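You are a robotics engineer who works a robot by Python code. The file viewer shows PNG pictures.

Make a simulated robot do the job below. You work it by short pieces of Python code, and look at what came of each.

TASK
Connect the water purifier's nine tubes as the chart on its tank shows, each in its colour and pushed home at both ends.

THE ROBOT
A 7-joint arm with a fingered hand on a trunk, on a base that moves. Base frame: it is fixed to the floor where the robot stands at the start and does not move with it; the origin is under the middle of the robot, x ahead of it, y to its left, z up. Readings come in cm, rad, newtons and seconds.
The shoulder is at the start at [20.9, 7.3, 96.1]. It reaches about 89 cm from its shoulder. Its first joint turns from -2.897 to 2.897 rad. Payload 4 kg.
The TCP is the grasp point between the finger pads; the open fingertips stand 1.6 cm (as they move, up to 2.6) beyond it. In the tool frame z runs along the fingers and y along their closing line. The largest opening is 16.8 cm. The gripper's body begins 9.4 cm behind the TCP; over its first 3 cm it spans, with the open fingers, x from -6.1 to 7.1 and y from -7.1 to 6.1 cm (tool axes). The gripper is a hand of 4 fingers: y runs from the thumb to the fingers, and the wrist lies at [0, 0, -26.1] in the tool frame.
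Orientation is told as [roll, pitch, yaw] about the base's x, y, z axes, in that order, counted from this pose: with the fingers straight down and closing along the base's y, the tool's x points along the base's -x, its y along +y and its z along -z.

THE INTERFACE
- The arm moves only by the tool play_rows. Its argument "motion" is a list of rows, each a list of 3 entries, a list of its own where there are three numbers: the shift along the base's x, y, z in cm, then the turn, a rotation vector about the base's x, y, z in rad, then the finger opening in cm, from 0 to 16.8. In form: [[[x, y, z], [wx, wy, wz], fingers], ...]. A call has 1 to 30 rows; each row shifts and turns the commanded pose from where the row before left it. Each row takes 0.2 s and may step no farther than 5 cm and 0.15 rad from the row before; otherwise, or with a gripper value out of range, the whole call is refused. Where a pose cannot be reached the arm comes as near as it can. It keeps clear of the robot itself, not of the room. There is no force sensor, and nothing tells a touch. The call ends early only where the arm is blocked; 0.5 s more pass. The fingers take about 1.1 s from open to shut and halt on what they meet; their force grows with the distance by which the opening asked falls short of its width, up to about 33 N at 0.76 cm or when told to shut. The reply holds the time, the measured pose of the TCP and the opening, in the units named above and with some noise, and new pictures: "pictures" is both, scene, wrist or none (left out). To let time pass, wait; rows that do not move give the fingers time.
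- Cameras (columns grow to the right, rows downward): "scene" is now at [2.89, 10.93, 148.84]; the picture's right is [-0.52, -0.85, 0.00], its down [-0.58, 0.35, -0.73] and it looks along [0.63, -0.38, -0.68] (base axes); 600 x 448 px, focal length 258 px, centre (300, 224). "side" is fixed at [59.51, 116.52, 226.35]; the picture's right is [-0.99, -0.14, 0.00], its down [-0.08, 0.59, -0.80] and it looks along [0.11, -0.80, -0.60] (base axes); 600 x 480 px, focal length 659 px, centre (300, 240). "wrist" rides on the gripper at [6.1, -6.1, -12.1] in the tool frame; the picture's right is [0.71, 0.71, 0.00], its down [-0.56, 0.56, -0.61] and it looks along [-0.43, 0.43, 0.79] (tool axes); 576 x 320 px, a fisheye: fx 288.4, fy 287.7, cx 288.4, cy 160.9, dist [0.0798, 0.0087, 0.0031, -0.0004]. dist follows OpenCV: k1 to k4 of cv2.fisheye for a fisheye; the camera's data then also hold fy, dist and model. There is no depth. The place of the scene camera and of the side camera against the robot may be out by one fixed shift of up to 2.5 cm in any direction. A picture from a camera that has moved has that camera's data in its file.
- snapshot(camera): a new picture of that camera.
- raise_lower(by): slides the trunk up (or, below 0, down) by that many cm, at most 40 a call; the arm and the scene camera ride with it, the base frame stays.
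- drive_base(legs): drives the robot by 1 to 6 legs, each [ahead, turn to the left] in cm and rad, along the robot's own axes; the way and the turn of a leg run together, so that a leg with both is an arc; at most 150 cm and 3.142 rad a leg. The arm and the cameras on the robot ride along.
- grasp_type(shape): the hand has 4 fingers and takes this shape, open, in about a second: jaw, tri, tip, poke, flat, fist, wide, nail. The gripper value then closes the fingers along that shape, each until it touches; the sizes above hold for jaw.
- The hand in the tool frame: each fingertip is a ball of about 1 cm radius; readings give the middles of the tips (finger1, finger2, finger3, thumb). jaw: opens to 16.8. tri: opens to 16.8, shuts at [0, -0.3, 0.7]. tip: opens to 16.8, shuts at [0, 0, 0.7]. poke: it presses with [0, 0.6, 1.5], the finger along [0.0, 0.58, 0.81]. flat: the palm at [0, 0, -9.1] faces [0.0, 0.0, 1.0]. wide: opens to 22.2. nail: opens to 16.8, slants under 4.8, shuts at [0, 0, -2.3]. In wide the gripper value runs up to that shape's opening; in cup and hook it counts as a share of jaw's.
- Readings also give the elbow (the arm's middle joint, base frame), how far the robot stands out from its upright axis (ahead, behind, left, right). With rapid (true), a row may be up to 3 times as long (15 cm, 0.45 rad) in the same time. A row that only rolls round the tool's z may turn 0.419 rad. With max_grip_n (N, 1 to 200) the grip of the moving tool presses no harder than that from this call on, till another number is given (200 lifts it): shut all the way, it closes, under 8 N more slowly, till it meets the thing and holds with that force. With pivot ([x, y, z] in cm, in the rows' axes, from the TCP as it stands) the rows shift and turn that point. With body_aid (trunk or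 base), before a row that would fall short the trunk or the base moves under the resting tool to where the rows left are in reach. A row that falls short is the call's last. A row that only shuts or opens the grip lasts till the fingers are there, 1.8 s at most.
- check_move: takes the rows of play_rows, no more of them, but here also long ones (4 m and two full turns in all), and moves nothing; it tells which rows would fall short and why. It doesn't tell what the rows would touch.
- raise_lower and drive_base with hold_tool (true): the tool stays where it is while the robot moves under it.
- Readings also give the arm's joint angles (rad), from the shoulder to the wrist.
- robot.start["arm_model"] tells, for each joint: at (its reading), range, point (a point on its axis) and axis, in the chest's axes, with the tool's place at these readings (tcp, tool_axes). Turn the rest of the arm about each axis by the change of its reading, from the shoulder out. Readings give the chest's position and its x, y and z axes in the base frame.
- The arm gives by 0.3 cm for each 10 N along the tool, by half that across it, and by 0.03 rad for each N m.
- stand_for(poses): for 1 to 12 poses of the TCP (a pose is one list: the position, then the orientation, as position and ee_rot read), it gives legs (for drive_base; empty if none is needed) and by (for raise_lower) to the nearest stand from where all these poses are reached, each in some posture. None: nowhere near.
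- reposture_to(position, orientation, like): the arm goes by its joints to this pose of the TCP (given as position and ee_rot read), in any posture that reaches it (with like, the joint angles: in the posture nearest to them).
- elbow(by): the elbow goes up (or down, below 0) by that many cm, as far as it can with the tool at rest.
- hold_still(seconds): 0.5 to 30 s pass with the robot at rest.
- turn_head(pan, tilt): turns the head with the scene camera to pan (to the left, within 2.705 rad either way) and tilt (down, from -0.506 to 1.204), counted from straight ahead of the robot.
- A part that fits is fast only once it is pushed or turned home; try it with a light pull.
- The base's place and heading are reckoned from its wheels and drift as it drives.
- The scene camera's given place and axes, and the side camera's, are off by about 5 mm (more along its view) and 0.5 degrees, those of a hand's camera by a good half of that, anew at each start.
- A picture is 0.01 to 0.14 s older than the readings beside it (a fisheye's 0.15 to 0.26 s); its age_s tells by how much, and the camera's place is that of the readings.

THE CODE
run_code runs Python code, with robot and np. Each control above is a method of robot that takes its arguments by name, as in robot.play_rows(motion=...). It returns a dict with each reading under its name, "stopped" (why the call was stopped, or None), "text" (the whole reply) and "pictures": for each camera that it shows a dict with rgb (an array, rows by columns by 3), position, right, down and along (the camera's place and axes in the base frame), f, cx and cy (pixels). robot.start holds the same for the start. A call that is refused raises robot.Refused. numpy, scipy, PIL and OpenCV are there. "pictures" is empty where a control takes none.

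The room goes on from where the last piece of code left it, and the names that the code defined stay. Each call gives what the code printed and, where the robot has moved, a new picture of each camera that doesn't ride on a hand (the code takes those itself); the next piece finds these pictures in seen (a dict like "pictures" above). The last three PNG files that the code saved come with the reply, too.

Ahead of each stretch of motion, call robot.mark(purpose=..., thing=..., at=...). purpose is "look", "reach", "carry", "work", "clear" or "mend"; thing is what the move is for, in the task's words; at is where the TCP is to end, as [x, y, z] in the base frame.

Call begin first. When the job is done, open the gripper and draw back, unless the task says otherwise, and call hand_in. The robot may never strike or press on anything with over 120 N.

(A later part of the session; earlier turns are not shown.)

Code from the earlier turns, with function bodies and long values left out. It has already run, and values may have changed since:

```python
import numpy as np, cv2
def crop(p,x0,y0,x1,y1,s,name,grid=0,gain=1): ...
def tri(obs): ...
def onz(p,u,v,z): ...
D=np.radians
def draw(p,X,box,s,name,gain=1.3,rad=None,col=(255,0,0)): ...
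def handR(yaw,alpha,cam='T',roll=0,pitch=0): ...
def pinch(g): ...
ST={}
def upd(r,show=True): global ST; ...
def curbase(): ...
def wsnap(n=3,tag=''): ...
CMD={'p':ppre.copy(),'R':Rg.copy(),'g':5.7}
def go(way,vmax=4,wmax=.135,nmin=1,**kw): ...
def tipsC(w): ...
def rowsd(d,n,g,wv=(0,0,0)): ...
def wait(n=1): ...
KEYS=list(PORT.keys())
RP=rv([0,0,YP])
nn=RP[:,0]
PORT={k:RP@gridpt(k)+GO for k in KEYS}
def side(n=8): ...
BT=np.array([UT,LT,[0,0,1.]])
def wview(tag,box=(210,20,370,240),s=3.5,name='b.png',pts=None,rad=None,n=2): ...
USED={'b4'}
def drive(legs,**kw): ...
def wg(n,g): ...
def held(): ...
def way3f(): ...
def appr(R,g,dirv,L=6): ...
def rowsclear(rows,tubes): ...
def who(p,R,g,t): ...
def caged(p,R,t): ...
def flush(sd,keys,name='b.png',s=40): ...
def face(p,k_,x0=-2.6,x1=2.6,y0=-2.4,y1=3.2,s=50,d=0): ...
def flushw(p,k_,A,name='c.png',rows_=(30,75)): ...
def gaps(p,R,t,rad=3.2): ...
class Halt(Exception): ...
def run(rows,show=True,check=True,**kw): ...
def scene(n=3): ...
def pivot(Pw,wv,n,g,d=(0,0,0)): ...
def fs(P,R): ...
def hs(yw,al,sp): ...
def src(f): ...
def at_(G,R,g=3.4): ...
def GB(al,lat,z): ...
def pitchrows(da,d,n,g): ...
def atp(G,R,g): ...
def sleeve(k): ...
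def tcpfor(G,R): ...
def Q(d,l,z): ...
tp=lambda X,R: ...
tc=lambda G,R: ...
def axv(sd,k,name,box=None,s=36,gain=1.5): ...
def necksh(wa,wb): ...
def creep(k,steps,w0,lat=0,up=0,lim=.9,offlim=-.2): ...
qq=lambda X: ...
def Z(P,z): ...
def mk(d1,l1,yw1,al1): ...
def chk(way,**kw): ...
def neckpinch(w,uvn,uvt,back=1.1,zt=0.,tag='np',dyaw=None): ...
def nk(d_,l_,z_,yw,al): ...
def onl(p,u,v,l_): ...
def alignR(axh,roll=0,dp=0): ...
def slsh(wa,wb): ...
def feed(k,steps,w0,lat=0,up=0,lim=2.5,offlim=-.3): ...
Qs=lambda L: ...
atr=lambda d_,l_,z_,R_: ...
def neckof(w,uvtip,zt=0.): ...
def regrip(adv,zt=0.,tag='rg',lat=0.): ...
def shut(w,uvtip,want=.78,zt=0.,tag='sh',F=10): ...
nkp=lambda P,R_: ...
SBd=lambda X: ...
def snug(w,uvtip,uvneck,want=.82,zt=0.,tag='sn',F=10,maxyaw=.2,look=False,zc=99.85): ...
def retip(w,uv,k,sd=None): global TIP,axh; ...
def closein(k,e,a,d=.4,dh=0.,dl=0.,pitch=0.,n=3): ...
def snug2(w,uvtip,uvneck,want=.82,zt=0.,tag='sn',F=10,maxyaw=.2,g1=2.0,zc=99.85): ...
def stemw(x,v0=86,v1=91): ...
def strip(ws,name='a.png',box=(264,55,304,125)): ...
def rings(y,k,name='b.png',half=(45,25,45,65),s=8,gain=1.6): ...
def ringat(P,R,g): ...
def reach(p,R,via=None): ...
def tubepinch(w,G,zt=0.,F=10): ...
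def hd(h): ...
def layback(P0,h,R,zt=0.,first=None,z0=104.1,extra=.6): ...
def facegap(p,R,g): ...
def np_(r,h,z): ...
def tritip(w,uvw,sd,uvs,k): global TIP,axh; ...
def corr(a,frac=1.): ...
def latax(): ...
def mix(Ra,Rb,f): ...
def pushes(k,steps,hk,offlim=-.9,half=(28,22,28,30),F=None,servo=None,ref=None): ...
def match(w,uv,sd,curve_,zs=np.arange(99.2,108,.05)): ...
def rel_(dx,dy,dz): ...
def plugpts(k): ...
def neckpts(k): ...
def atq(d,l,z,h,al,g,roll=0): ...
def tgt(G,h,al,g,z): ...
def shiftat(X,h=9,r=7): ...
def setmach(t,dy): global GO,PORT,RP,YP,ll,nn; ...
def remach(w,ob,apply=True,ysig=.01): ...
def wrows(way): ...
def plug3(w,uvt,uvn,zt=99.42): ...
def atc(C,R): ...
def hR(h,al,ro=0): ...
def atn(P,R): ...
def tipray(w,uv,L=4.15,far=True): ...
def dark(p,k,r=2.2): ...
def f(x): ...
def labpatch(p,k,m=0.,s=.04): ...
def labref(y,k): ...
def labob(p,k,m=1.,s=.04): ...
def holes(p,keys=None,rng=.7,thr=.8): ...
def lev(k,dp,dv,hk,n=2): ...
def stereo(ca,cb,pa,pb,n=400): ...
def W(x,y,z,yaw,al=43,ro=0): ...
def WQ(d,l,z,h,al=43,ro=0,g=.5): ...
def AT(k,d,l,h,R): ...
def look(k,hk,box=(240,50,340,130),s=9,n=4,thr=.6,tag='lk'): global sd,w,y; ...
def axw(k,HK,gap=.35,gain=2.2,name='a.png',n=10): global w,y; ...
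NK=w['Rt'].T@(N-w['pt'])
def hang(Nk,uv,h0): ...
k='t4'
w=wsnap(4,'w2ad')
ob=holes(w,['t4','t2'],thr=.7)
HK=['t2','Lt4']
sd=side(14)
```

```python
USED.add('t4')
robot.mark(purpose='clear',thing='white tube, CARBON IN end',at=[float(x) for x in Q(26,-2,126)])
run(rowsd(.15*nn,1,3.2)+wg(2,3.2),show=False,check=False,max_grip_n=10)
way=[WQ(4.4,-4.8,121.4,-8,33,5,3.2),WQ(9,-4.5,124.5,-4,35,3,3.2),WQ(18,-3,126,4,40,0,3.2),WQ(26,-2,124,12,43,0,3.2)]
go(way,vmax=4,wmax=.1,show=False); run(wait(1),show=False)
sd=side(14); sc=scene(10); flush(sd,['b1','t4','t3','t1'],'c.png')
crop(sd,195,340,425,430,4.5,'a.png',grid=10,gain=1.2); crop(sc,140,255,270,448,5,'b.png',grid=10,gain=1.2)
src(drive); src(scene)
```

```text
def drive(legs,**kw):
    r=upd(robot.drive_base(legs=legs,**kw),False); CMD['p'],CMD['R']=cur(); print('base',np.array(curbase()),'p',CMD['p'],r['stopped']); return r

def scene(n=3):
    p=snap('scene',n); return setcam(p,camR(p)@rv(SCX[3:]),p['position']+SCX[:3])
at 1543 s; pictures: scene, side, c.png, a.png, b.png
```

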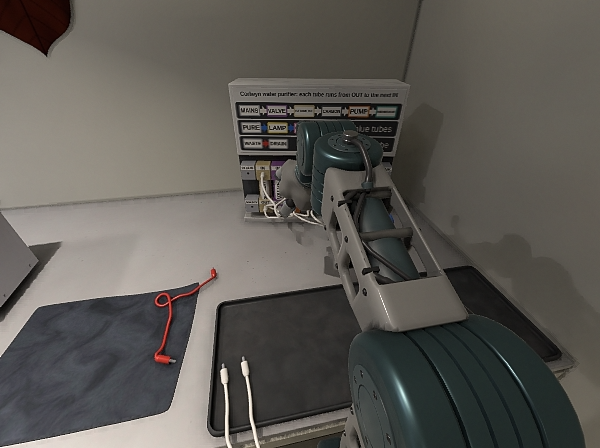

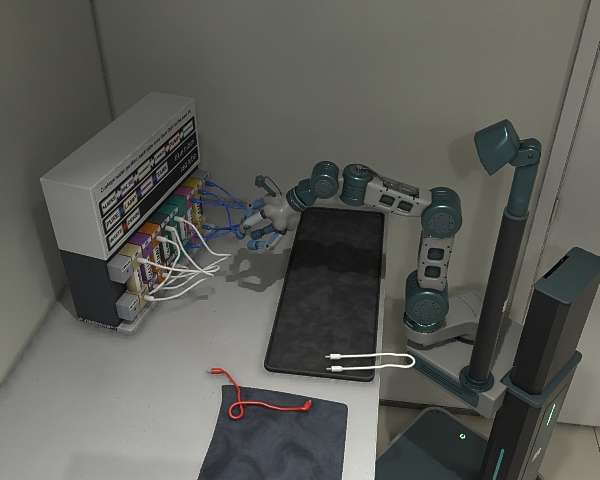

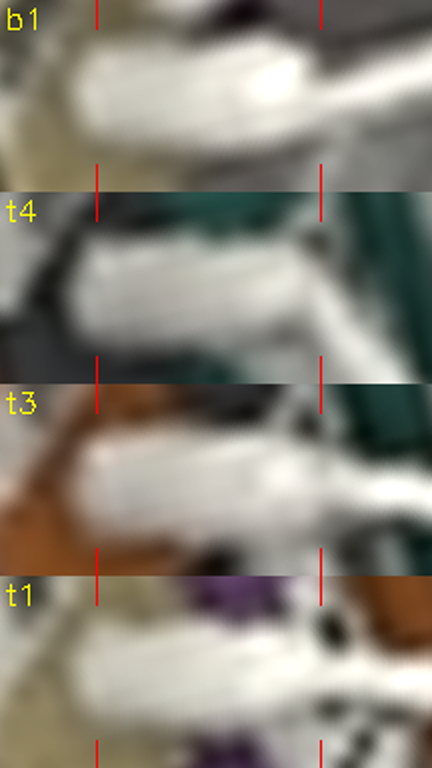

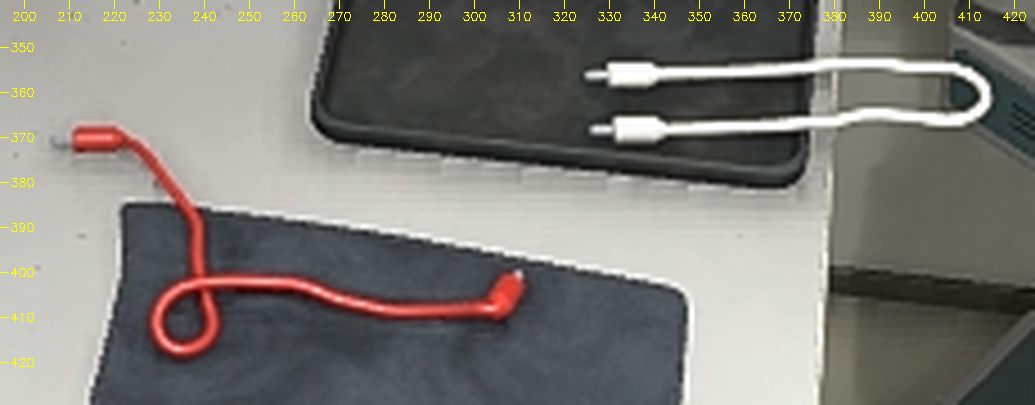

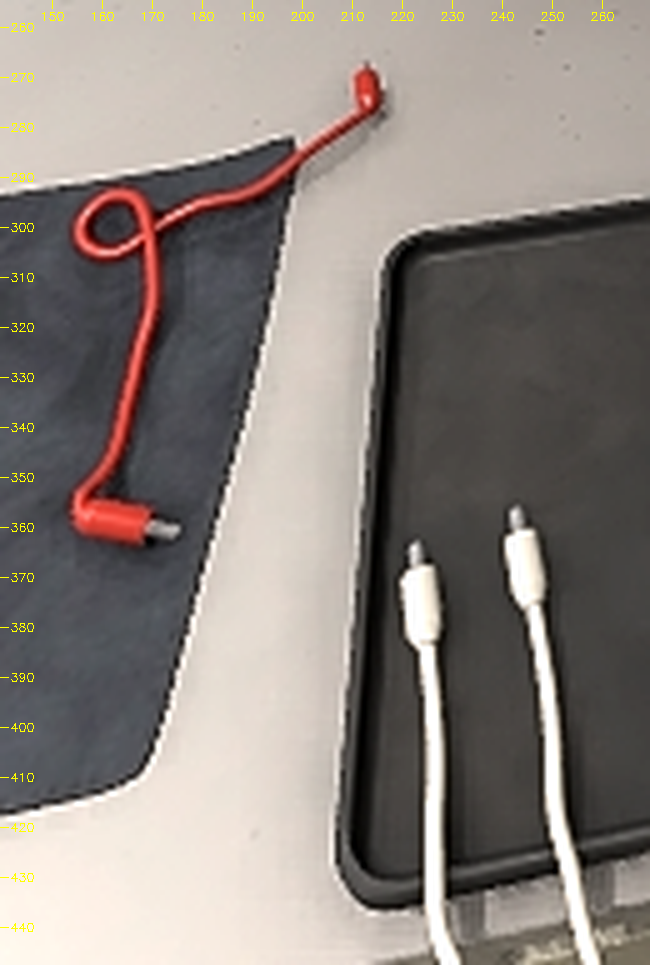

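```python
W5={'R':(onz(sd,324.5,356.3,100.15),onz(sd,341.5,355.8,100.15)),'L':(onz(sd,325.8,368.3,100.15),onz(sd,343.3,368,100.15))}
print(W5); print(onz(sc,243,356,100.15),onz(sc,245.7,376,100.15),onz(sc,222.7,363,100.15),onz(sc,224.8,384,100.15))
print('red',onz(sd,206,371,99.75),onz(sd,222,370.3,99.75),onz(sd,229,378,99.5),onz(sd,238,388,99.6),'| ',onz(sd,310,399.5,99.9),onz(sd,305,409.5,99.9),onz(sd,290,408.5,99.7))
T_,N_=W5['R']; yw=np.arctan2(*(T_-N_)[1::-1]); print(np.degrees(yw))
for dy in (0,8,15):
  for al in (43,50):
    R=handR(yw+D(dy),D(al)); print(dy,al,reach(at_(Z(N_,100.5),R,2.9),R)[:110])
for ro,al in ((10,43),(20,43),(26,43),(10,35),(20,35),(26,35),(10,28),(20,28)):
    R=hR(0,al,ro); print(ro,al,[(k_,reach(atn(PORT[k_]-1.8*nn,R),R)[-45:]) for k_ in('b0','t2','t0')])
print(curbase(),ST['chest position'])
```

```text
{'R': (array([ 66.66,  -0.93, 100.15]), array([ 62.35,  -1.67, 100.15])), 'L': (array([ 65.94,   3.1 , 100.15]), array([ 61.58,   2.43, 100.15]))}
[ 66.58  -1.05 100.15] [ 62.38  -1.49 100.15] [ 65.91   3.14 100.15] [ 61.68   2.57 100.15]
red [95.73  7.5  99.75] [91.79  6.76 99.75] [89.58  8.8  99.5 ] [86.69 11.74 99.6 ] |  [68.77 13.26 99.9 ] [69.61 16.38 99.9 ] [73.19 16.38 99.7 ]
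9.674010102474675
0 43 would fall short: row 1 (row 1: joint 2, 7 at its end (1 is at the shoulder); short by 4.8 cm and 0.017 rad; a
0 50 would fall short: row 1 (row 1: joint 2, 7 at its end (1 is at the shoulder); short by 1.3 cm and 0.0 rad; ano
8 43 would fall short: row 1 (row 1: joint 2, 7 at its end (1 is at the shoulder); short by 2.5 cm and 0.017 rad; a
8 50 ok
15 43 ok
15 50 ok
10 43 [('b0', ' by 4.1 cm and 0.035 rad; no clear posture re'), ('t2', ' by 4.8 cm and 0.052 rad; no clear posture re'), ('t0', ' by 10.3 cm and 0.087 rad; no clear posture r')]
20 43 [('b0', ' by 0.9 cm and 0.0 rad; no clear posture reac'), ('t2', ' by 2.2 cm and 0.035 rad; no clear posture re'), ('t0', ' by 7.6 cm and 0.105 rad; no clear posture re')]
26 43 [('b0', 'ok'), ('t2', '.2 cm and 0.017 rad; no clear posture reaches'), ('t0', ' by 6.0 cm and 0.105 rad; no clear posture re')]
10 35 [('b0', ' by 0.4 cm and 0.0 rad; no clear posture reac'), ('t2', ' by 0.5 cm and 0.0 rad; no clear posture reac'), ('t0', ' by 7.0 cm and 0.07 rad; no clear posture rea')]
20 35 [('b0', 'ok'), ('t2', 'ok'), ('t0', ' by 4.0 cm and 0.052 rad; no clear posture re')]
26 35 [('b0', 'ok'), ('t2', 'ok'), ('t0', ' by 2.3 cm and 0.035 rad; no clear posture re')]
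10 28 [('b0', 'ok'), ('t2', 'ok'), ('t0', ' by 3.7 cm and 0.052 rad; no clear posture re')]
20 28 [('b0', 'ok'), ('t2', 'ok'), ('t0', ' by 1.1 cm and 0.017 rad; no clear posture re')]
[22.07, -21.41, np.float64(-0.6417810416868821), 110.08] [22.07, -21.41, 110.08]
at 1543 s; pictures: scene, side
```

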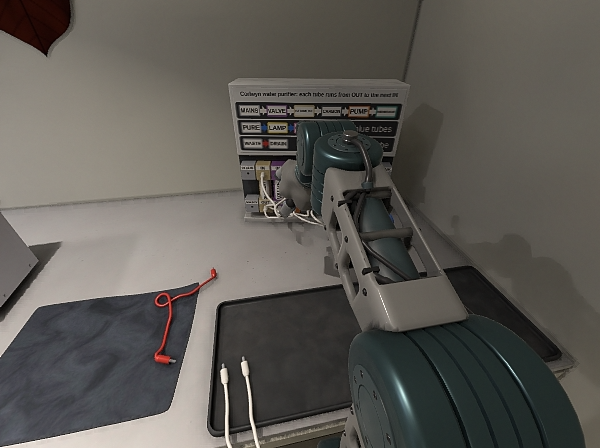

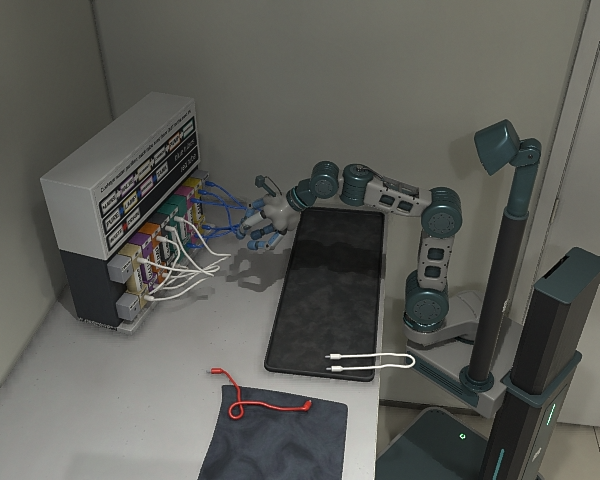

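```python
def okr(p,R):
    t=reach(p,R); 
    if t=='ok': return 'ok'
    import re; m=re.search(r'short by ([\d.]+)',t); return m.group(1) if m else t[:40]
for sh in ((.5,10),(.5,16),(.5,22),(.5,28)):
    print(sh)
    for ro,al in ((0,35),(12,43),(12,35),(22,43),(22,35),(22,28),(-12,35)):
        R=hR(0,al,ro); print('  ',ro,al,[(k_,okr(atn(PORT[k_]-1.8*nn,R)-[sh[0],sh[1],0],R)) for k_ in('b0','t2','t0','b5')])
print(ST['joint angles'] if 'joint angles' in ST else [k_ for k_ in ST])
```

```text
(0.5, 10)
   0 35 [('b0', 'ok'), ('t2', 'ok'), ('t0', '5.0'), ('b5', 'ok')]
   12 43 [('b0', 'ok'), ('t2', '2.3'), ('t0', '6.0'), ('b5', 'ok')]
   12 35 [('b0', 'ok'), ('t2', 'ok'), ('t0', '2.0'), ('b5', 'ok')]
   22 43 [('b0', 'ok'), ('t2', '1.4'), ('t0', '4.0'), ('b5', 'ok')]
   22 35 [('b0', 'ok'), ('t2', 'ok'), ('t0', 'ok'), ('b5', 'ok')]
   22 28 [('b0', 'ok'), ('t2', 'ok'), ('t0', 'ok'), ('b5', 'ok')]
   -12 35 [('b0', '1.3'), ('t2', '2.3'), ('t0', '7.6'), ('b5', 'ok')]
(0.5, 16)
   0 35 [('b0', 'ok'), ('t2', 'ok'), ('t0', '3.3'), ('b5', 'ok')]
   12 43 [('b0', 'ok'), ('t2', '2.9'), ('t0', '5.2'), ('b5', 'ok')]
   12 35 [('b0', 'ok'), ('t2', 'ok'), ('t0', '0.8'), ('b5', 'ok')]
   22 43 [('b0', 'ok'), ('t2', '2.7'), ('t0', '3.7'), ('b5', 'ok')]
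   22 35 [('b0', 'ok'), ('t2', 'ok'), ('t0', 'ok'), ('b5', 'ok')]
   22 28 [('b0', 'ok'), ('t2', 'ok'), ('t0', 'ok'), ('b5', 'ok')]
   -12 35 [('b0', 'ok'), ('t2', '1.0'), ('t0', '5.8'), ('b5', 'ok')]
(0.5, 22)
   0 35 [('b0', 'ok'), ('t2', 'ok'), ('t0', '2.3'), ('b5', 'ok')]
   12 43 [('b0', 'ok'), ('t2', '4.5'), ('t0', '5.0'), ('b5', 'ok')]
   12 35 [('b0', 'ok'), ('t2', 'ok'), ('t0', 'ok'), ('b5', 'ok')]
   22 43 [('b0', 'ok'), ('t2', '5.0'), ('t0', '4.4'), ('b5', '1.2')]
   22 35 [('b0', 'ok'), ('t2', 'ok'), ('t0', 'ok'), ('b5', 'ok')]
   22 28 [('b0', 'ok'), ('t2', 'ok'), ('t0', 'ok'), ('b5', 'ok')]
   -12 35 [('b0', 'ok'), ('t2', '0.8'), ('t0', '4.6'), ('b5', 'ok')]
(0.5, 28)
   0 35 [('b0', 'ok'), ('t2', '0.8'), ('t0', '2.3'), ('b5', 'ok')]
   12 43 [('b0', 'ok'), ('t2', '6.9'), ('t0', '5.8'), ('b5', '3.7')]
   12 35 [('b0', 'ok'), ('t2', '1.2'), ('t0', '1.1'), ('b5', 'ok')]
   22 43 [('b0', 'ok'), ('t2', '7.9'), ('t0', '5.8'), ('b5', '6.1')]
   22 35 [('b0', 'ok'), ('t2', '1.8'), ('t0', '0.6'), ('b5', 'ok')]
   22 28 [('b0', 'ok'), ('t2', 'ok'), ('t0', 'ok'), ('b5', 'ok')]
   -12 35 [('b0', 'ok'), ('t2', '1.1'), ('t0', '4.0'), ('b5', 'ok')]
[-1.141, 0.511, -0.15, 1.611, -0.007, 0.862, 2.351]
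at 1543 s; pictures: scene, side
```

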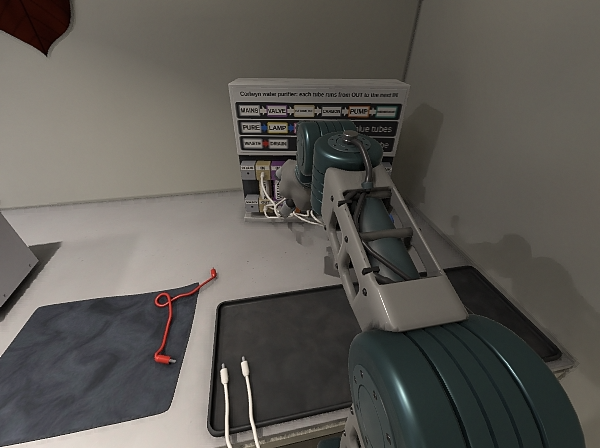

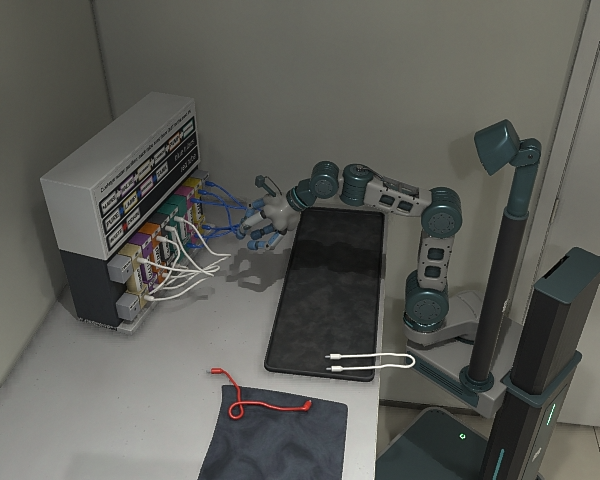

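```python
T_,N_=(W5['R'][0]+onz(sc,243,356,100.15))/2,(W5['R'][1]+onz(sc,245.7,376,100.15))/2; yw5=np.arctan2(*(T_-N_)[1::-1]); print(np.degrees(yw5),N_)
R5=handR(yw5,D(43))
for sh in ((-12.85,14),(-14.5,15),(-16,16)): print(sh,okr(at_(Z(N_,100.5),R5,2.9)-[sh[0],sh[1],0],R5),okr(at_(Z(N_,104),R5,2.9)-[sh[0],sh[1],0],R5))
print({k_:ST[k_] for k_ in ST if k_ not in('pictures','text','fingertips')})
```

```text
7.882114984481736 [ 62.36  -1.58 100.15]
(-12.85, 14) ok ok
(-14.5, 15) ok ok
(-16, 16) ok ok
{'stopped': None, 't': 1543.3, 'position': [88.23, -17.49, 125.4], 'ee_rot': [-0.642, 0.547, 2.171], 'gripper_width': 3.01, 'shape': 'jaw', 'joint angles': [-1.141, 0.511, -0.15, 1.611, -0.007, 0.862, 2.351], 'elbow': [41.23, -17.36, 136.49], "joints allow a turn about the tool's z of": [0.524, -5.236], 'trunk travel left (down, up)': [-58.5, 0.5], 'robot x, y, heading': [22.25, -21.53, -0.643], 'stands out': [54.6, 26.4, 47.9, 26.7], 'chest position': [22.07, -21.41, 110.08], 'chest axes': [[0.801, -0.5986, 0.0], [0.5986, 0.801, -0.0002], [0.0002, 0.0002, 1.0]], 'head pan, tilt': [0.449, 0.62]}
at 1543 s; pictures: scene, side
```

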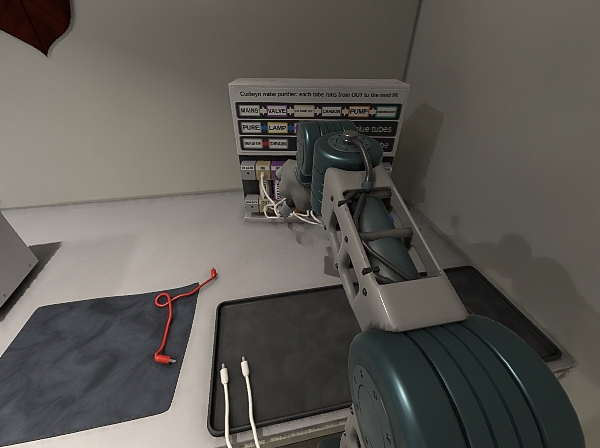

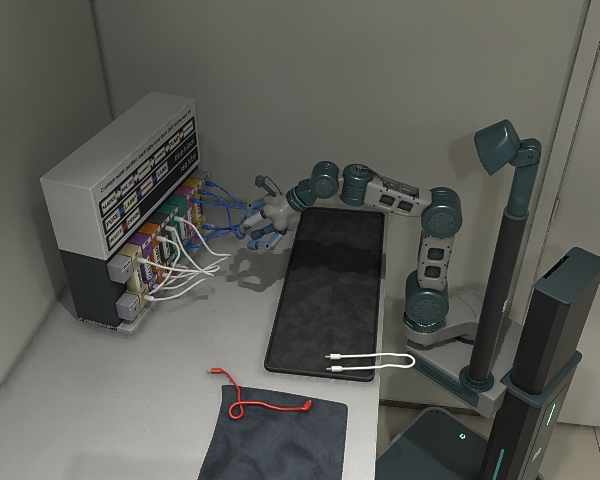

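```python
import time
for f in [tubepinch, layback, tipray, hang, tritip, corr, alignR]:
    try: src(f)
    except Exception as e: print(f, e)
sd=side(8); sc=scene(3)
crop(sd,60,120,420,400,3,'a.png',20,1.3); crop(sc,0,0,600,448,1.8,'b.png',50,1.2)
```

```text
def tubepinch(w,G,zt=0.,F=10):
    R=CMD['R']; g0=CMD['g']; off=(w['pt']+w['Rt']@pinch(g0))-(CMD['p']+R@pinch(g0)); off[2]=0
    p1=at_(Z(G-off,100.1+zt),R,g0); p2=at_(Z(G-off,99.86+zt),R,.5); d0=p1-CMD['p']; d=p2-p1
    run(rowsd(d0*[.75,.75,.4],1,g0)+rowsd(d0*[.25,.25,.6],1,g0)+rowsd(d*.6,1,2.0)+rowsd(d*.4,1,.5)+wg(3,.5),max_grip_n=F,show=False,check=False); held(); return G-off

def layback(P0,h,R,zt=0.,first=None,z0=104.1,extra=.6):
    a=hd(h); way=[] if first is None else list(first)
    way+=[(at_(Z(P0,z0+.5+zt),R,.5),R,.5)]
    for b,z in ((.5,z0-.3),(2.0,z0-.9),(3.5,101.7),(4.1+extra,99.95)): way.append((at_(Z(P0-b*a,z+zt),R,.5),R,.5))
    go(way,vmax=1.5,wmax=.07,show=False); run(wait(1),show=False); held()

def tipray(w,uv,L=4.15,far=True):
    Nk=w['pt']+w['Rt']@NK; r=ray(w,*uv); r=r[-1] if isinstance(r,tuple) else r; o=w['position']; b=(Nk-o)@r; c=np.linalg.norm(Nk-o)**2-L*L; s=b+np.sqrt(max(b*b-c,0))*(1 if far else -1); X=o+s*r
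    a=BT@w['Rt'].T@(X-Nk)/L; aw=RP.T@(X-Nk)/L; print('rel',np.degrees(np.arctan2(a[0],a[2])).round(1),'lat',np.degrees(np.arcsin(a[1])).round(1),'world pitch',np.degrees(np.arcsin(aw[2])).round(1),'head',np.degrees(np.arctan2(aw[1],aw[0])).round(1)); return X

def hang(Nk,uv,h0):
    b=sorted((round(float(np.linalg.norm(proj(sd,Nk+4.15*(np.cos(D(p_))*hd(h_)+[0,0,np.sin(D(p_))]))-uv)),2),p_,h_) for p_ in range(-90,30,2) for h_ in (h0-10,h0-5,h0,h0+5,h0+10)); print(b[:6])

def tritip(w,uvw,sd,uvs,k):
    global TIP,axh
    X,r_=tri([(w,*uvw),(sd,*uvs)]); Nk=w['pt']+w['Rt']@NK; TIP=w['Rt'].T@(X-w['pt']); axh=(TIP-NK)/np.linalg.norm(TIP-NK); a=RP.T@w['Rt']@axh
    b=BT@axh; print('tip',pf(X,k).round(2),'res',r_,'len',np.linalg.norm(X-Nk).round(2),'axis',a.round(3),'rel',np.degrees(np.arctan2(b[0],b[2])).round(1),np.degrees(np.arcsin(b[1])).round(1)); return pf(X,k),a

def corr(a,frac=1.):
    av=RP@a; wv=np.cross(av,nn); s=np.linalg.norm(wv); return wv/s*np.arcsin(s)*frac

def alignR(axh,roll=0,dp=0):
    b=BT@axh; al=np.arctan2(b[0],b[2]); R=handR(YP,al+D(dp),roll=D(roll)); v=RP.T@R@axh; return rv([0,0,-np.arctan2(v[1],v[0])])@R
at 1543 s; pictures: a.png, b.png
```

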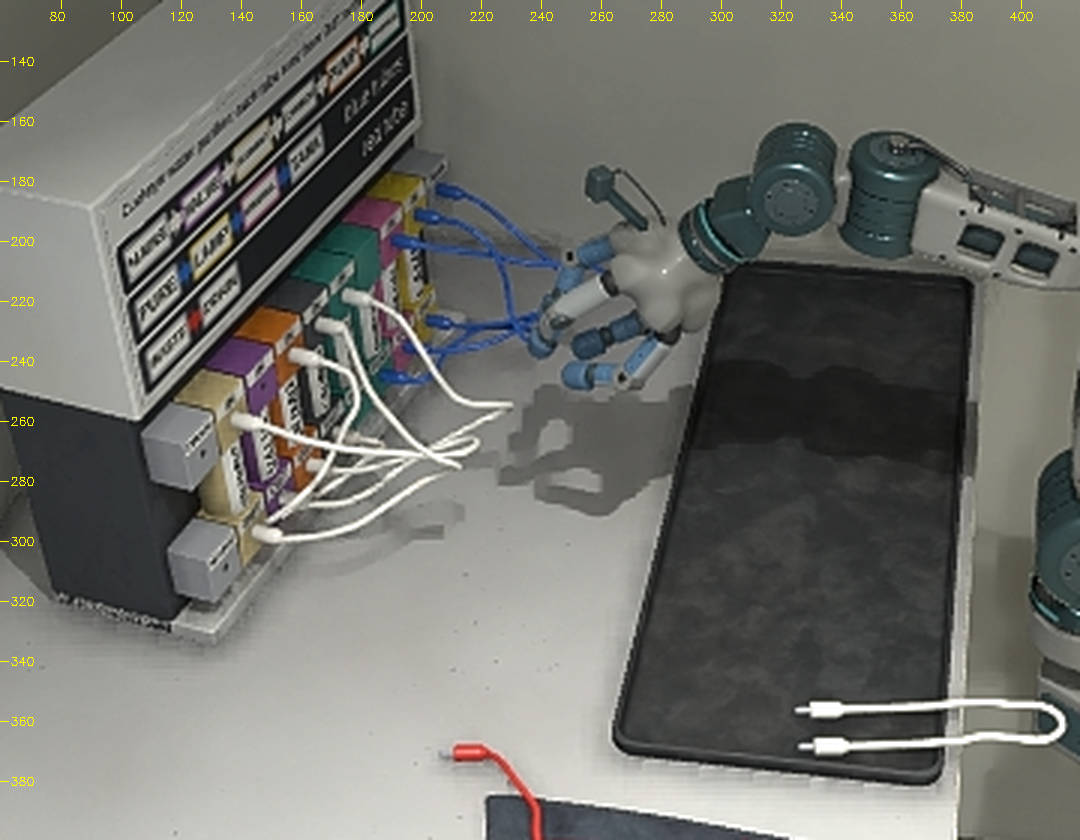

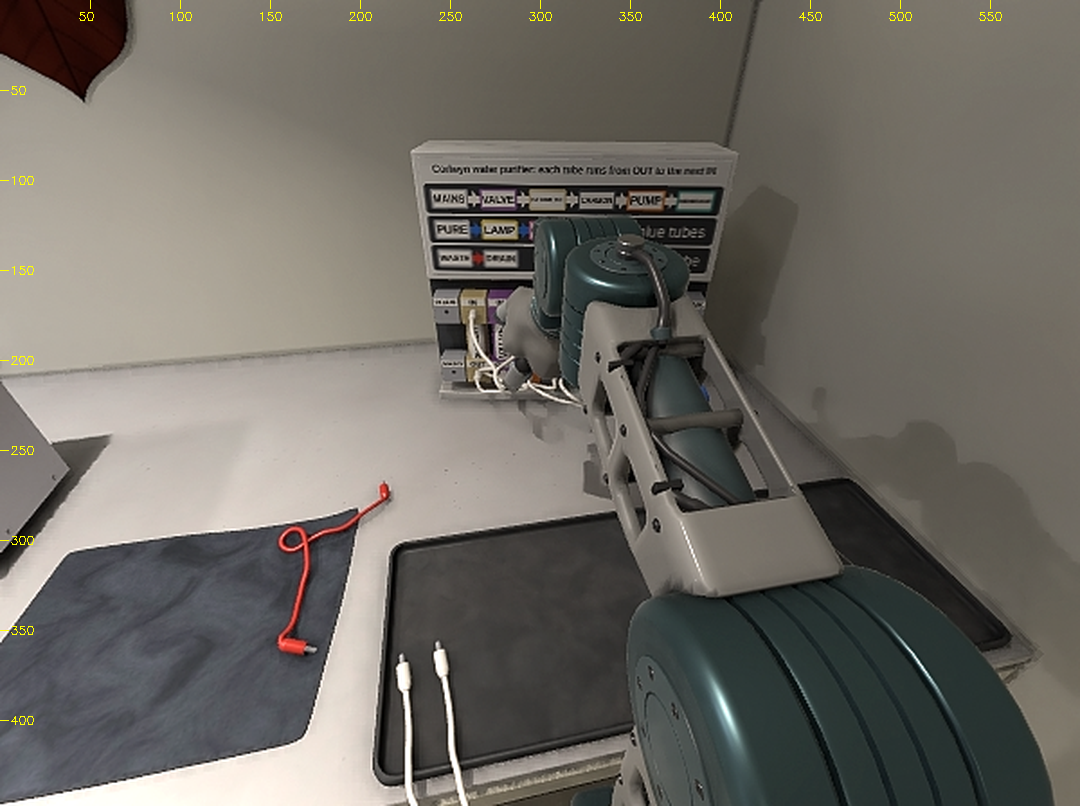

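```python
robot.mark(purpose='reach',thing='last white tube (MAINS to VALVE IN)',at=[60,-2,103])
r=drive([[-17.5,0]])
r=drive([[0,0.642]],hold_tool=True)
print(r['text'][:900])
```

```text
base [  8.35 -11.07  -0.64 110.08] p [ 74.42  -7.13 125.37] None
base [  8.38 -11.11   0.   110.06] p [ 74.48  -7.28 125.46] None
t: 1551.3
position: [74.48, -7.28, 125.46]
ee_rot: [-0.641, 0.544, 2.173]
gripper_width: 3.01
shape: jaw
fingertips: [[2.5, 0.0, 0.7], [-0.08, 2.54, 0.68], [-2.61, 0.07, 0.71], [-0.01, -2.54, 0.77]]
joint angles: [-0.504, 0.726, -0.171, 1.63, -0.25, 0.864, 2.391]
elbow: [27.75, -2.99, 136.82]
trunk travel left (down, up): [-58.5, 0.5]
robot x, y, heading: [8.56, -11.09, 0.004]
stands out: [69.5, 25.7, 26.7, 26.7]
chest position: [8.38, -11.11, 110.06]
chest axes: [[1.0, 0.0007, -0.0001], [-0.0007, 1.0, 0.0], [0.0001, 0.0, 1.0]]
head pan, tilt: [0.449, 0.62]
at 1551 s; pictures: scene, side
```

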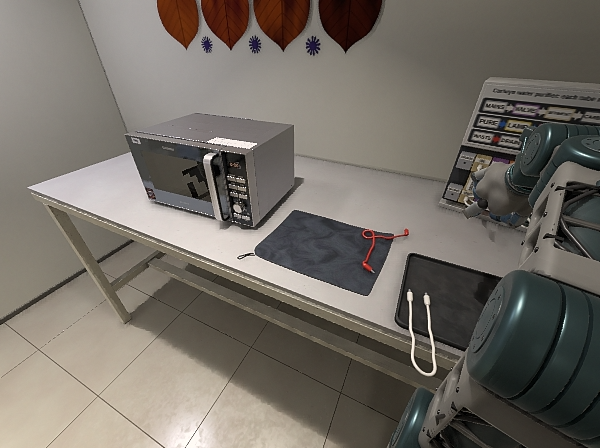

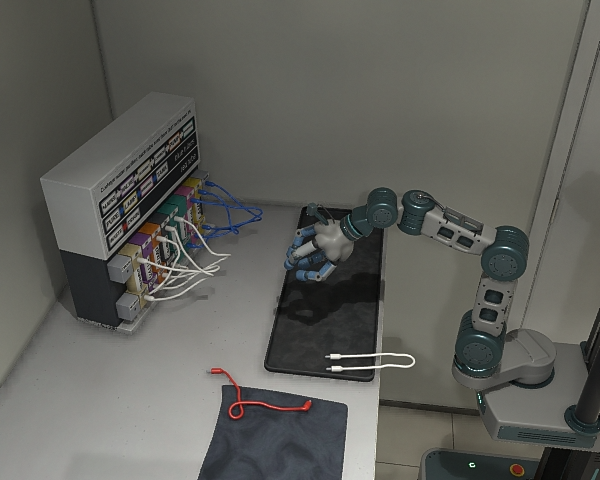

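```python
robot.mark(purpose='look',thing='purifier and last white tube',at=[float(x) for x in CMD['p']])
r=upd(robot.turn_head(pan=0.0,tilt=0.62),False)
w=wsnap(4,'rr'); ob=holes(w,['b0','t0','t2','b5','t6','b9'],rng=1.5,thr=.6); print(ob)
draw(w,[PORT[k] for k in KEYS],(150,0,450,200),3.5,'a.png',1.5)
sc=scene(3); draw(sc,[PORT[k] for k in KEYS]+[W5['R'][0],W5['R'][1],W5['L'][0],W5['L'][1]],(150,50,450,400),3,'b.png',1.2)
```

```text
Traceback (most recent call last):
  File "code745", line 3, in <module>
    w=wsnap(4,'rr'); ob=holes(w,['b0','t0','t2','b5','t6','b9'],rng=1.5,thr=.6); print(ob)
                        ~~~~~^^^^^^^^^^^^^^^^^^^^^^^^^^^^^^^^^^^^^^^^^^^^^^^^^^
  File "code674", line 12, in holes
    keys=list(keys or KEYS); ob=holes0(p,[x for x in keys if x[0]!='L'] or ['zz'],rng,thr) if any(x[0]!='L' for x in keys) else {}
                                ~~~~~~^^^^^^^^^^^^^^^^^^^^^^^^^^^^^^^^^^^^^^^^^^^^^^^^^^^^
  File "code69", line 7, in holes
    uv=proj(p,PORT[k])
              ~~~~^^^
KeyError: 't6'
at 1553 s; pictures: scene, side
```

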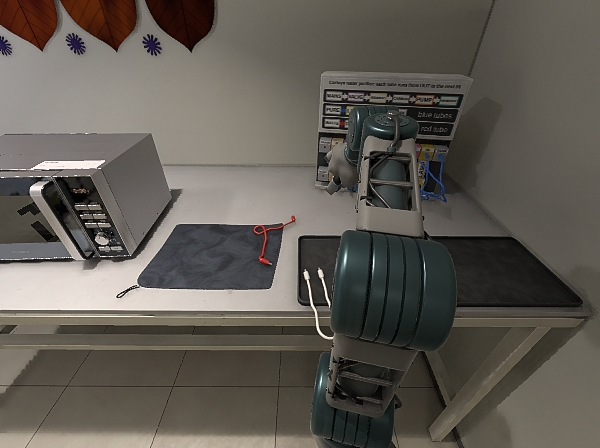

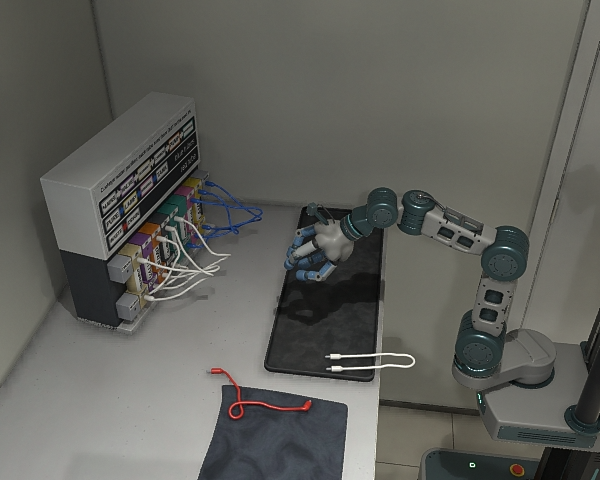

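```python
print(KEYS)
w=wsnap(4,'rr'); ob=holes(w,['b0','t0','t2','b5'],rng=1.5,thr=.6); print(ob)
draw(w,[PORT[k] for k in KEYS],(200,0,420,130),5,'a.png',1.5)
sc=scene(3); draw(sc,[PORT[k] for k in KEYS]+[W5['R'][0],W5['R'][1],W5['L'][0],W5['L'][1]],(240,130,400,350),5,'b.png',1.2)
```

```text
['t0', 't1', 't2', 't3', 't4', 't5', 't7', 't8', 't9', 'b0', 'b1', 'b2', 'b3', 'b4', 'b5', 'b6', 'b7', 'b8']
{}
at 1553 s; pictures: a.png, b.png
```

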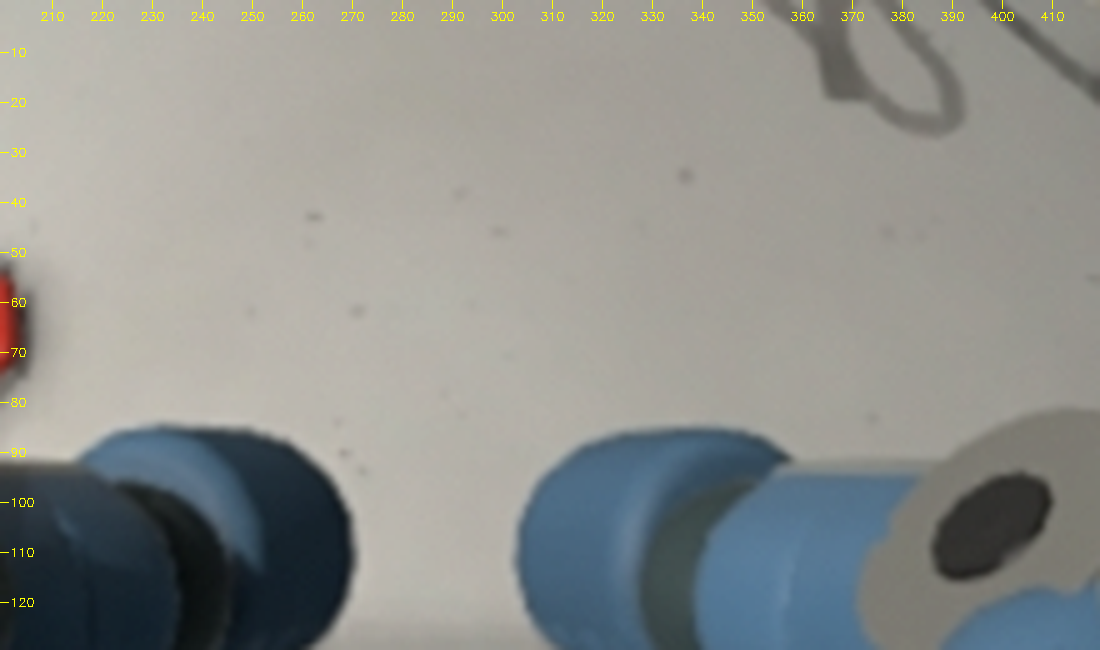

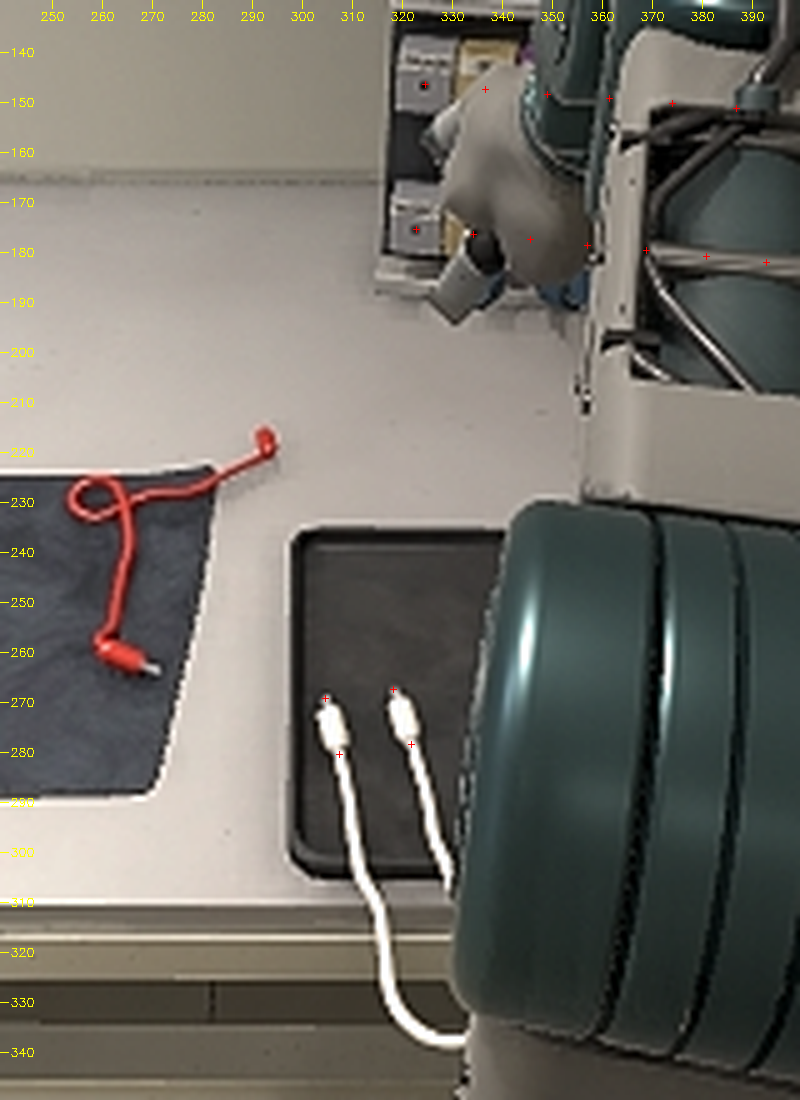

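```python
a=np.array([np.cos(yw5),np.sin(yw5),0]); R=handR(yw5,D(43)); G=N_-.6*a
p=at_(Z(G,102.0),R,3.2); way=[(p+[2,-1,7],mix(CMD['R'],R,.85),3.2),(p,R,3.2)]
print(p,chk(way))
robot.mark(purpose='reach',thing='last white tube, first plug',at=[float(x) for x in at_(Z(G,100.25),R,.5)])
go(way); w=wview('w5h',box=(220,40,360,220),s=5,pts=[W5['R'][0],N_])
```

```text
[ 62.46  -1.57 103.77] ok
t 1554.7 p [62.1, -1.36, 103.5] e [-0.65, 0.549, 2.305] g 3.01 q [-0.866, 1.314, -0.332, 2.581, -0.419, 0.147, 1.995] chest [8.34, -11.06, 110.13]
at 1555 s; pictures: scene, side, b.png
```

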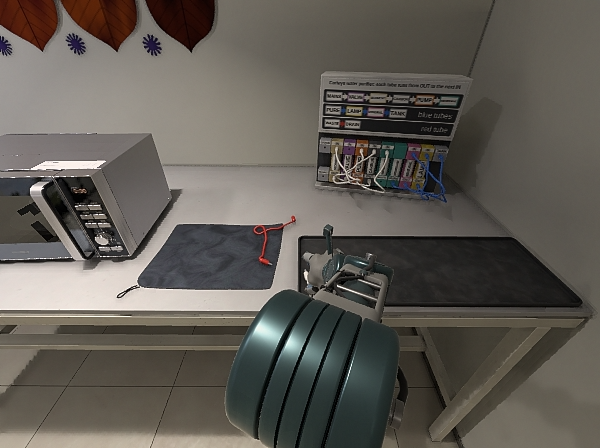

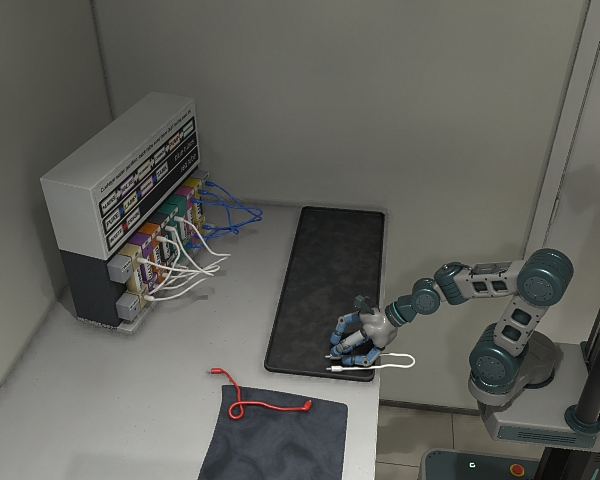

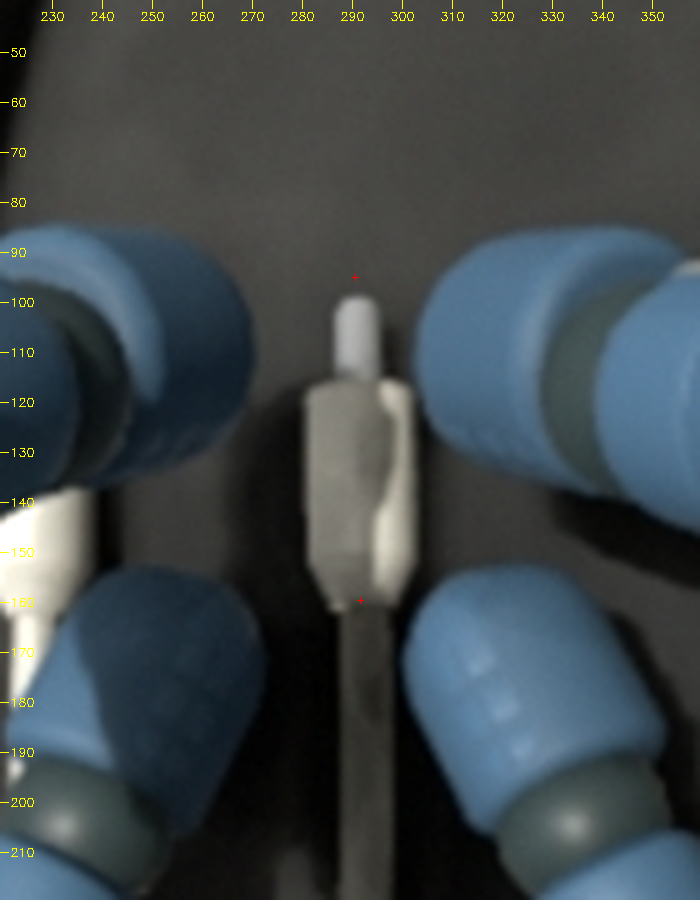

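```python
print(tipsC(w)[:,2].round(2))
w=snug(w,(290.8,99.5),(292.3,160.5),want=.58,zt=.4,F=12)
```

```text
[104.37 101.73 101.68 104.34]
len 4.09 neck [[ 55.22   7.43 100.15]] dyaw 1.1 off [-0.14  0.26  0.  ] -0.22 move [ 0.03 -0.31 -1.52]
t 1557.0 d 2.02 g 0.97
[101.64 100.4  100.41 101.73] [[0.92, -0.93, 0.74], [-1.0, -0.98, 0.5], [-1.04, 1.04, 0.46], [0.96, 0.92, 0.67]]
at 1557 s; pictures: scene, side, b.png
```

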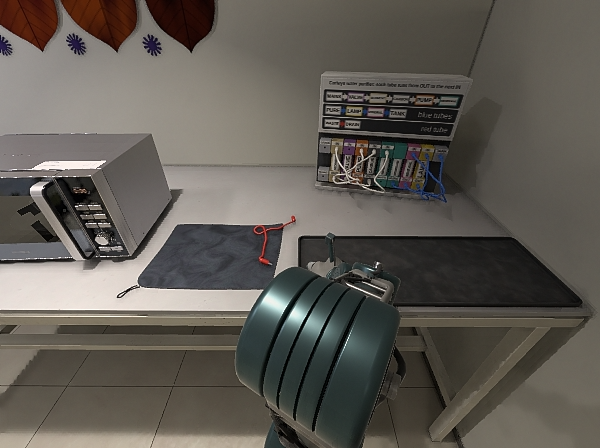

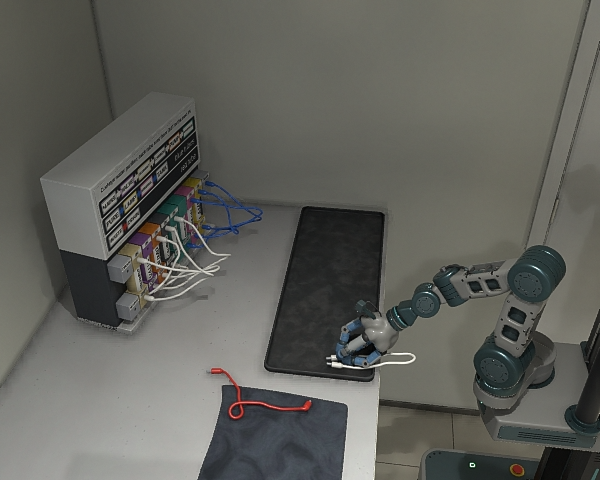

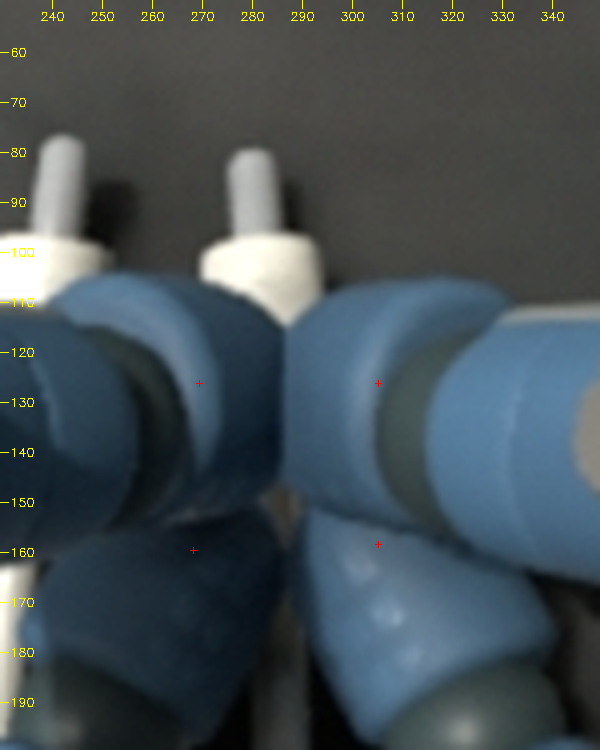

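```python
sd=side(10); crop(sd,310,320,430,385,9,'a.png',10,1.4)
w=wsnap(4,'x'); crop(w,150,40,420,320,3.5,'b.png',20,1.8)
print(np.array(ST['fingertips']), tipsC(w).round(2))
```

```text
[[ 1.31  0.01  0.74]
 [-0.01  1.4   0.5 ]
 [-1.47  0.    0.46]
 [ 0.03 -1.33  0.67]] [[ 63.2   -2.38 101.64]
 [ 61.74  -2.65 100.4 ]
 [ 61.37  -0.66 100.41]
 [ 62.89  -0.55 101.73]]
at 1557 s; pictures: a.png, b.png
```

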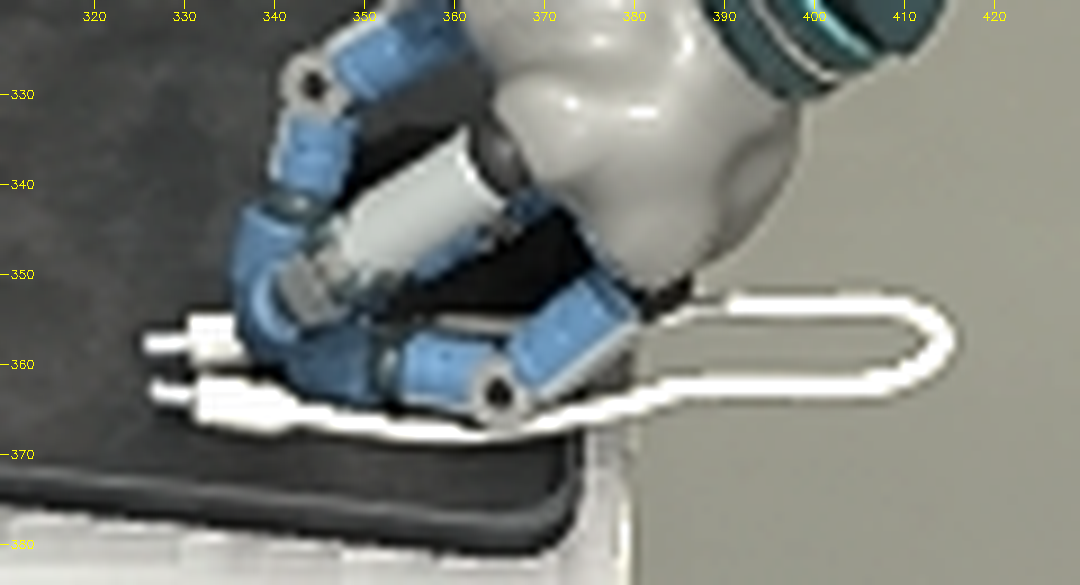

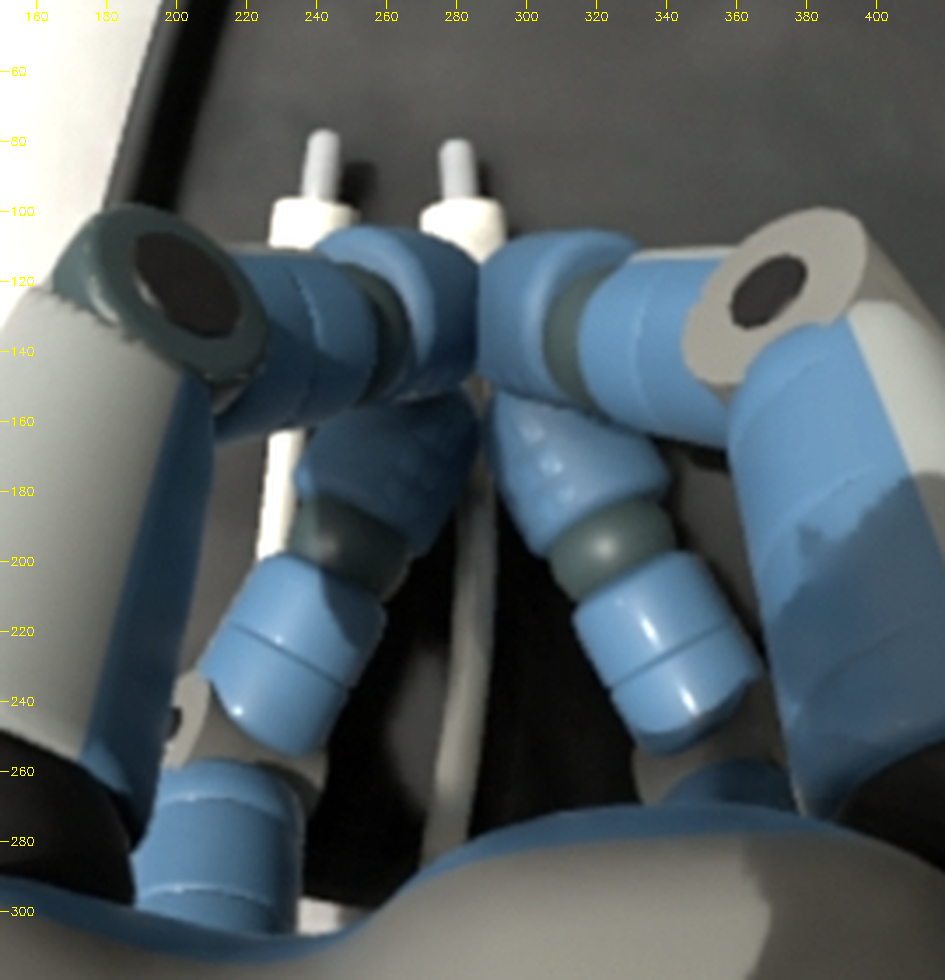

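```python
N,a,ah=neckof(w,(280,79.5),zt=.4); print(N,a)
for z in (99.9,100.15,100.4,100.7): 
    print(z,onz(w,280,79.5,z).round(2),onz(w,281.5,98,z).round(2),onz(w,242.5,77,z).round(2))
print(tri([(w,280,79.5),(sd,325.3,357.5)]),tri([(w,242.5,77),(sd,326.2,362.7)]))
print(tri([(w,281.5,99),(sd,330.5,357.3)]))
```

```text
neck ahead of tips 0.69 h 0.26 hand [-0.74  0.42  1.16]
[ 62.18  -1.15 100.15] [0.99 0.16 0.  ]
99.9 [66.41 -0.47 99.9 ] [65.23 -0.76 99.9 ] [66.26  1.83 99.9 ]
100.15 [ 66.3   -0.5  100.15] [ 65.13  -0.78 100.15] [ 66.15   1.77 100.15]
100.4 [ 66.18  -0.53 100.4 ] [ 65.03  -0.8  100.4 ] [ 66.04   1.71 100.4 ]
100.7 [ 66.04  -0.56 100.7 ] [ 64.92  -0.83 100.7 ] [ 65.9    1.63 100.7 ]
(array([ 66.37,  -0.52, 100.14]), [0.06, 0.06]) (array([ 65.97,   1.65, 100.61]), [0.03, 0.03])
(array([ 65.09,  -0.79, 100.13]), [0.02, 0.02])
at 1557 s; pictures: none, as the robot has not moved
```

```python
robot.mark(purpose='mend',thing='last white tube, first plug',at=[float(x) for x in CMD['p']+.3*a])
lft=np.array([-a[1],a[0],0])
R=CMD['R']; p0=CMD['p'].copy(); G=p0+R@pinch(.5)+.3*a+.1*lft
p1=at_(G+[0,0,.25],R,2.3); p2=at_(G,R,.5)
run(rowsd((p1-p0)*.5,1,2.3)+rowsd((p1-p0)*.5,1,2.3)+wg(1,2.3)+rowsd((p2-p1)*.6,1,1.3)+rowsd((p2-p1)*.4,1,.5)+wg(3,.5),max_grip_n=12,show=False,check=False); held()
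w=wview('sn',box=(210,50,350,220),s=5); print(tipsC(w)[:,2].round(2),(np.array(ST['fingertips'])@BT.T).round(2).tolist())
```

```text
t 1559.5 d 2.03 g 1.59
[101.89 100.45 100.54 102.  ] [[0.84, -0.74, 0.39], [-1.0, -1.07, 0.52], [-0.89, 0.96, 0.52], [1.05, 1.02, 0.47]]
at 1560 s; pictures: scene, side, b.png
```

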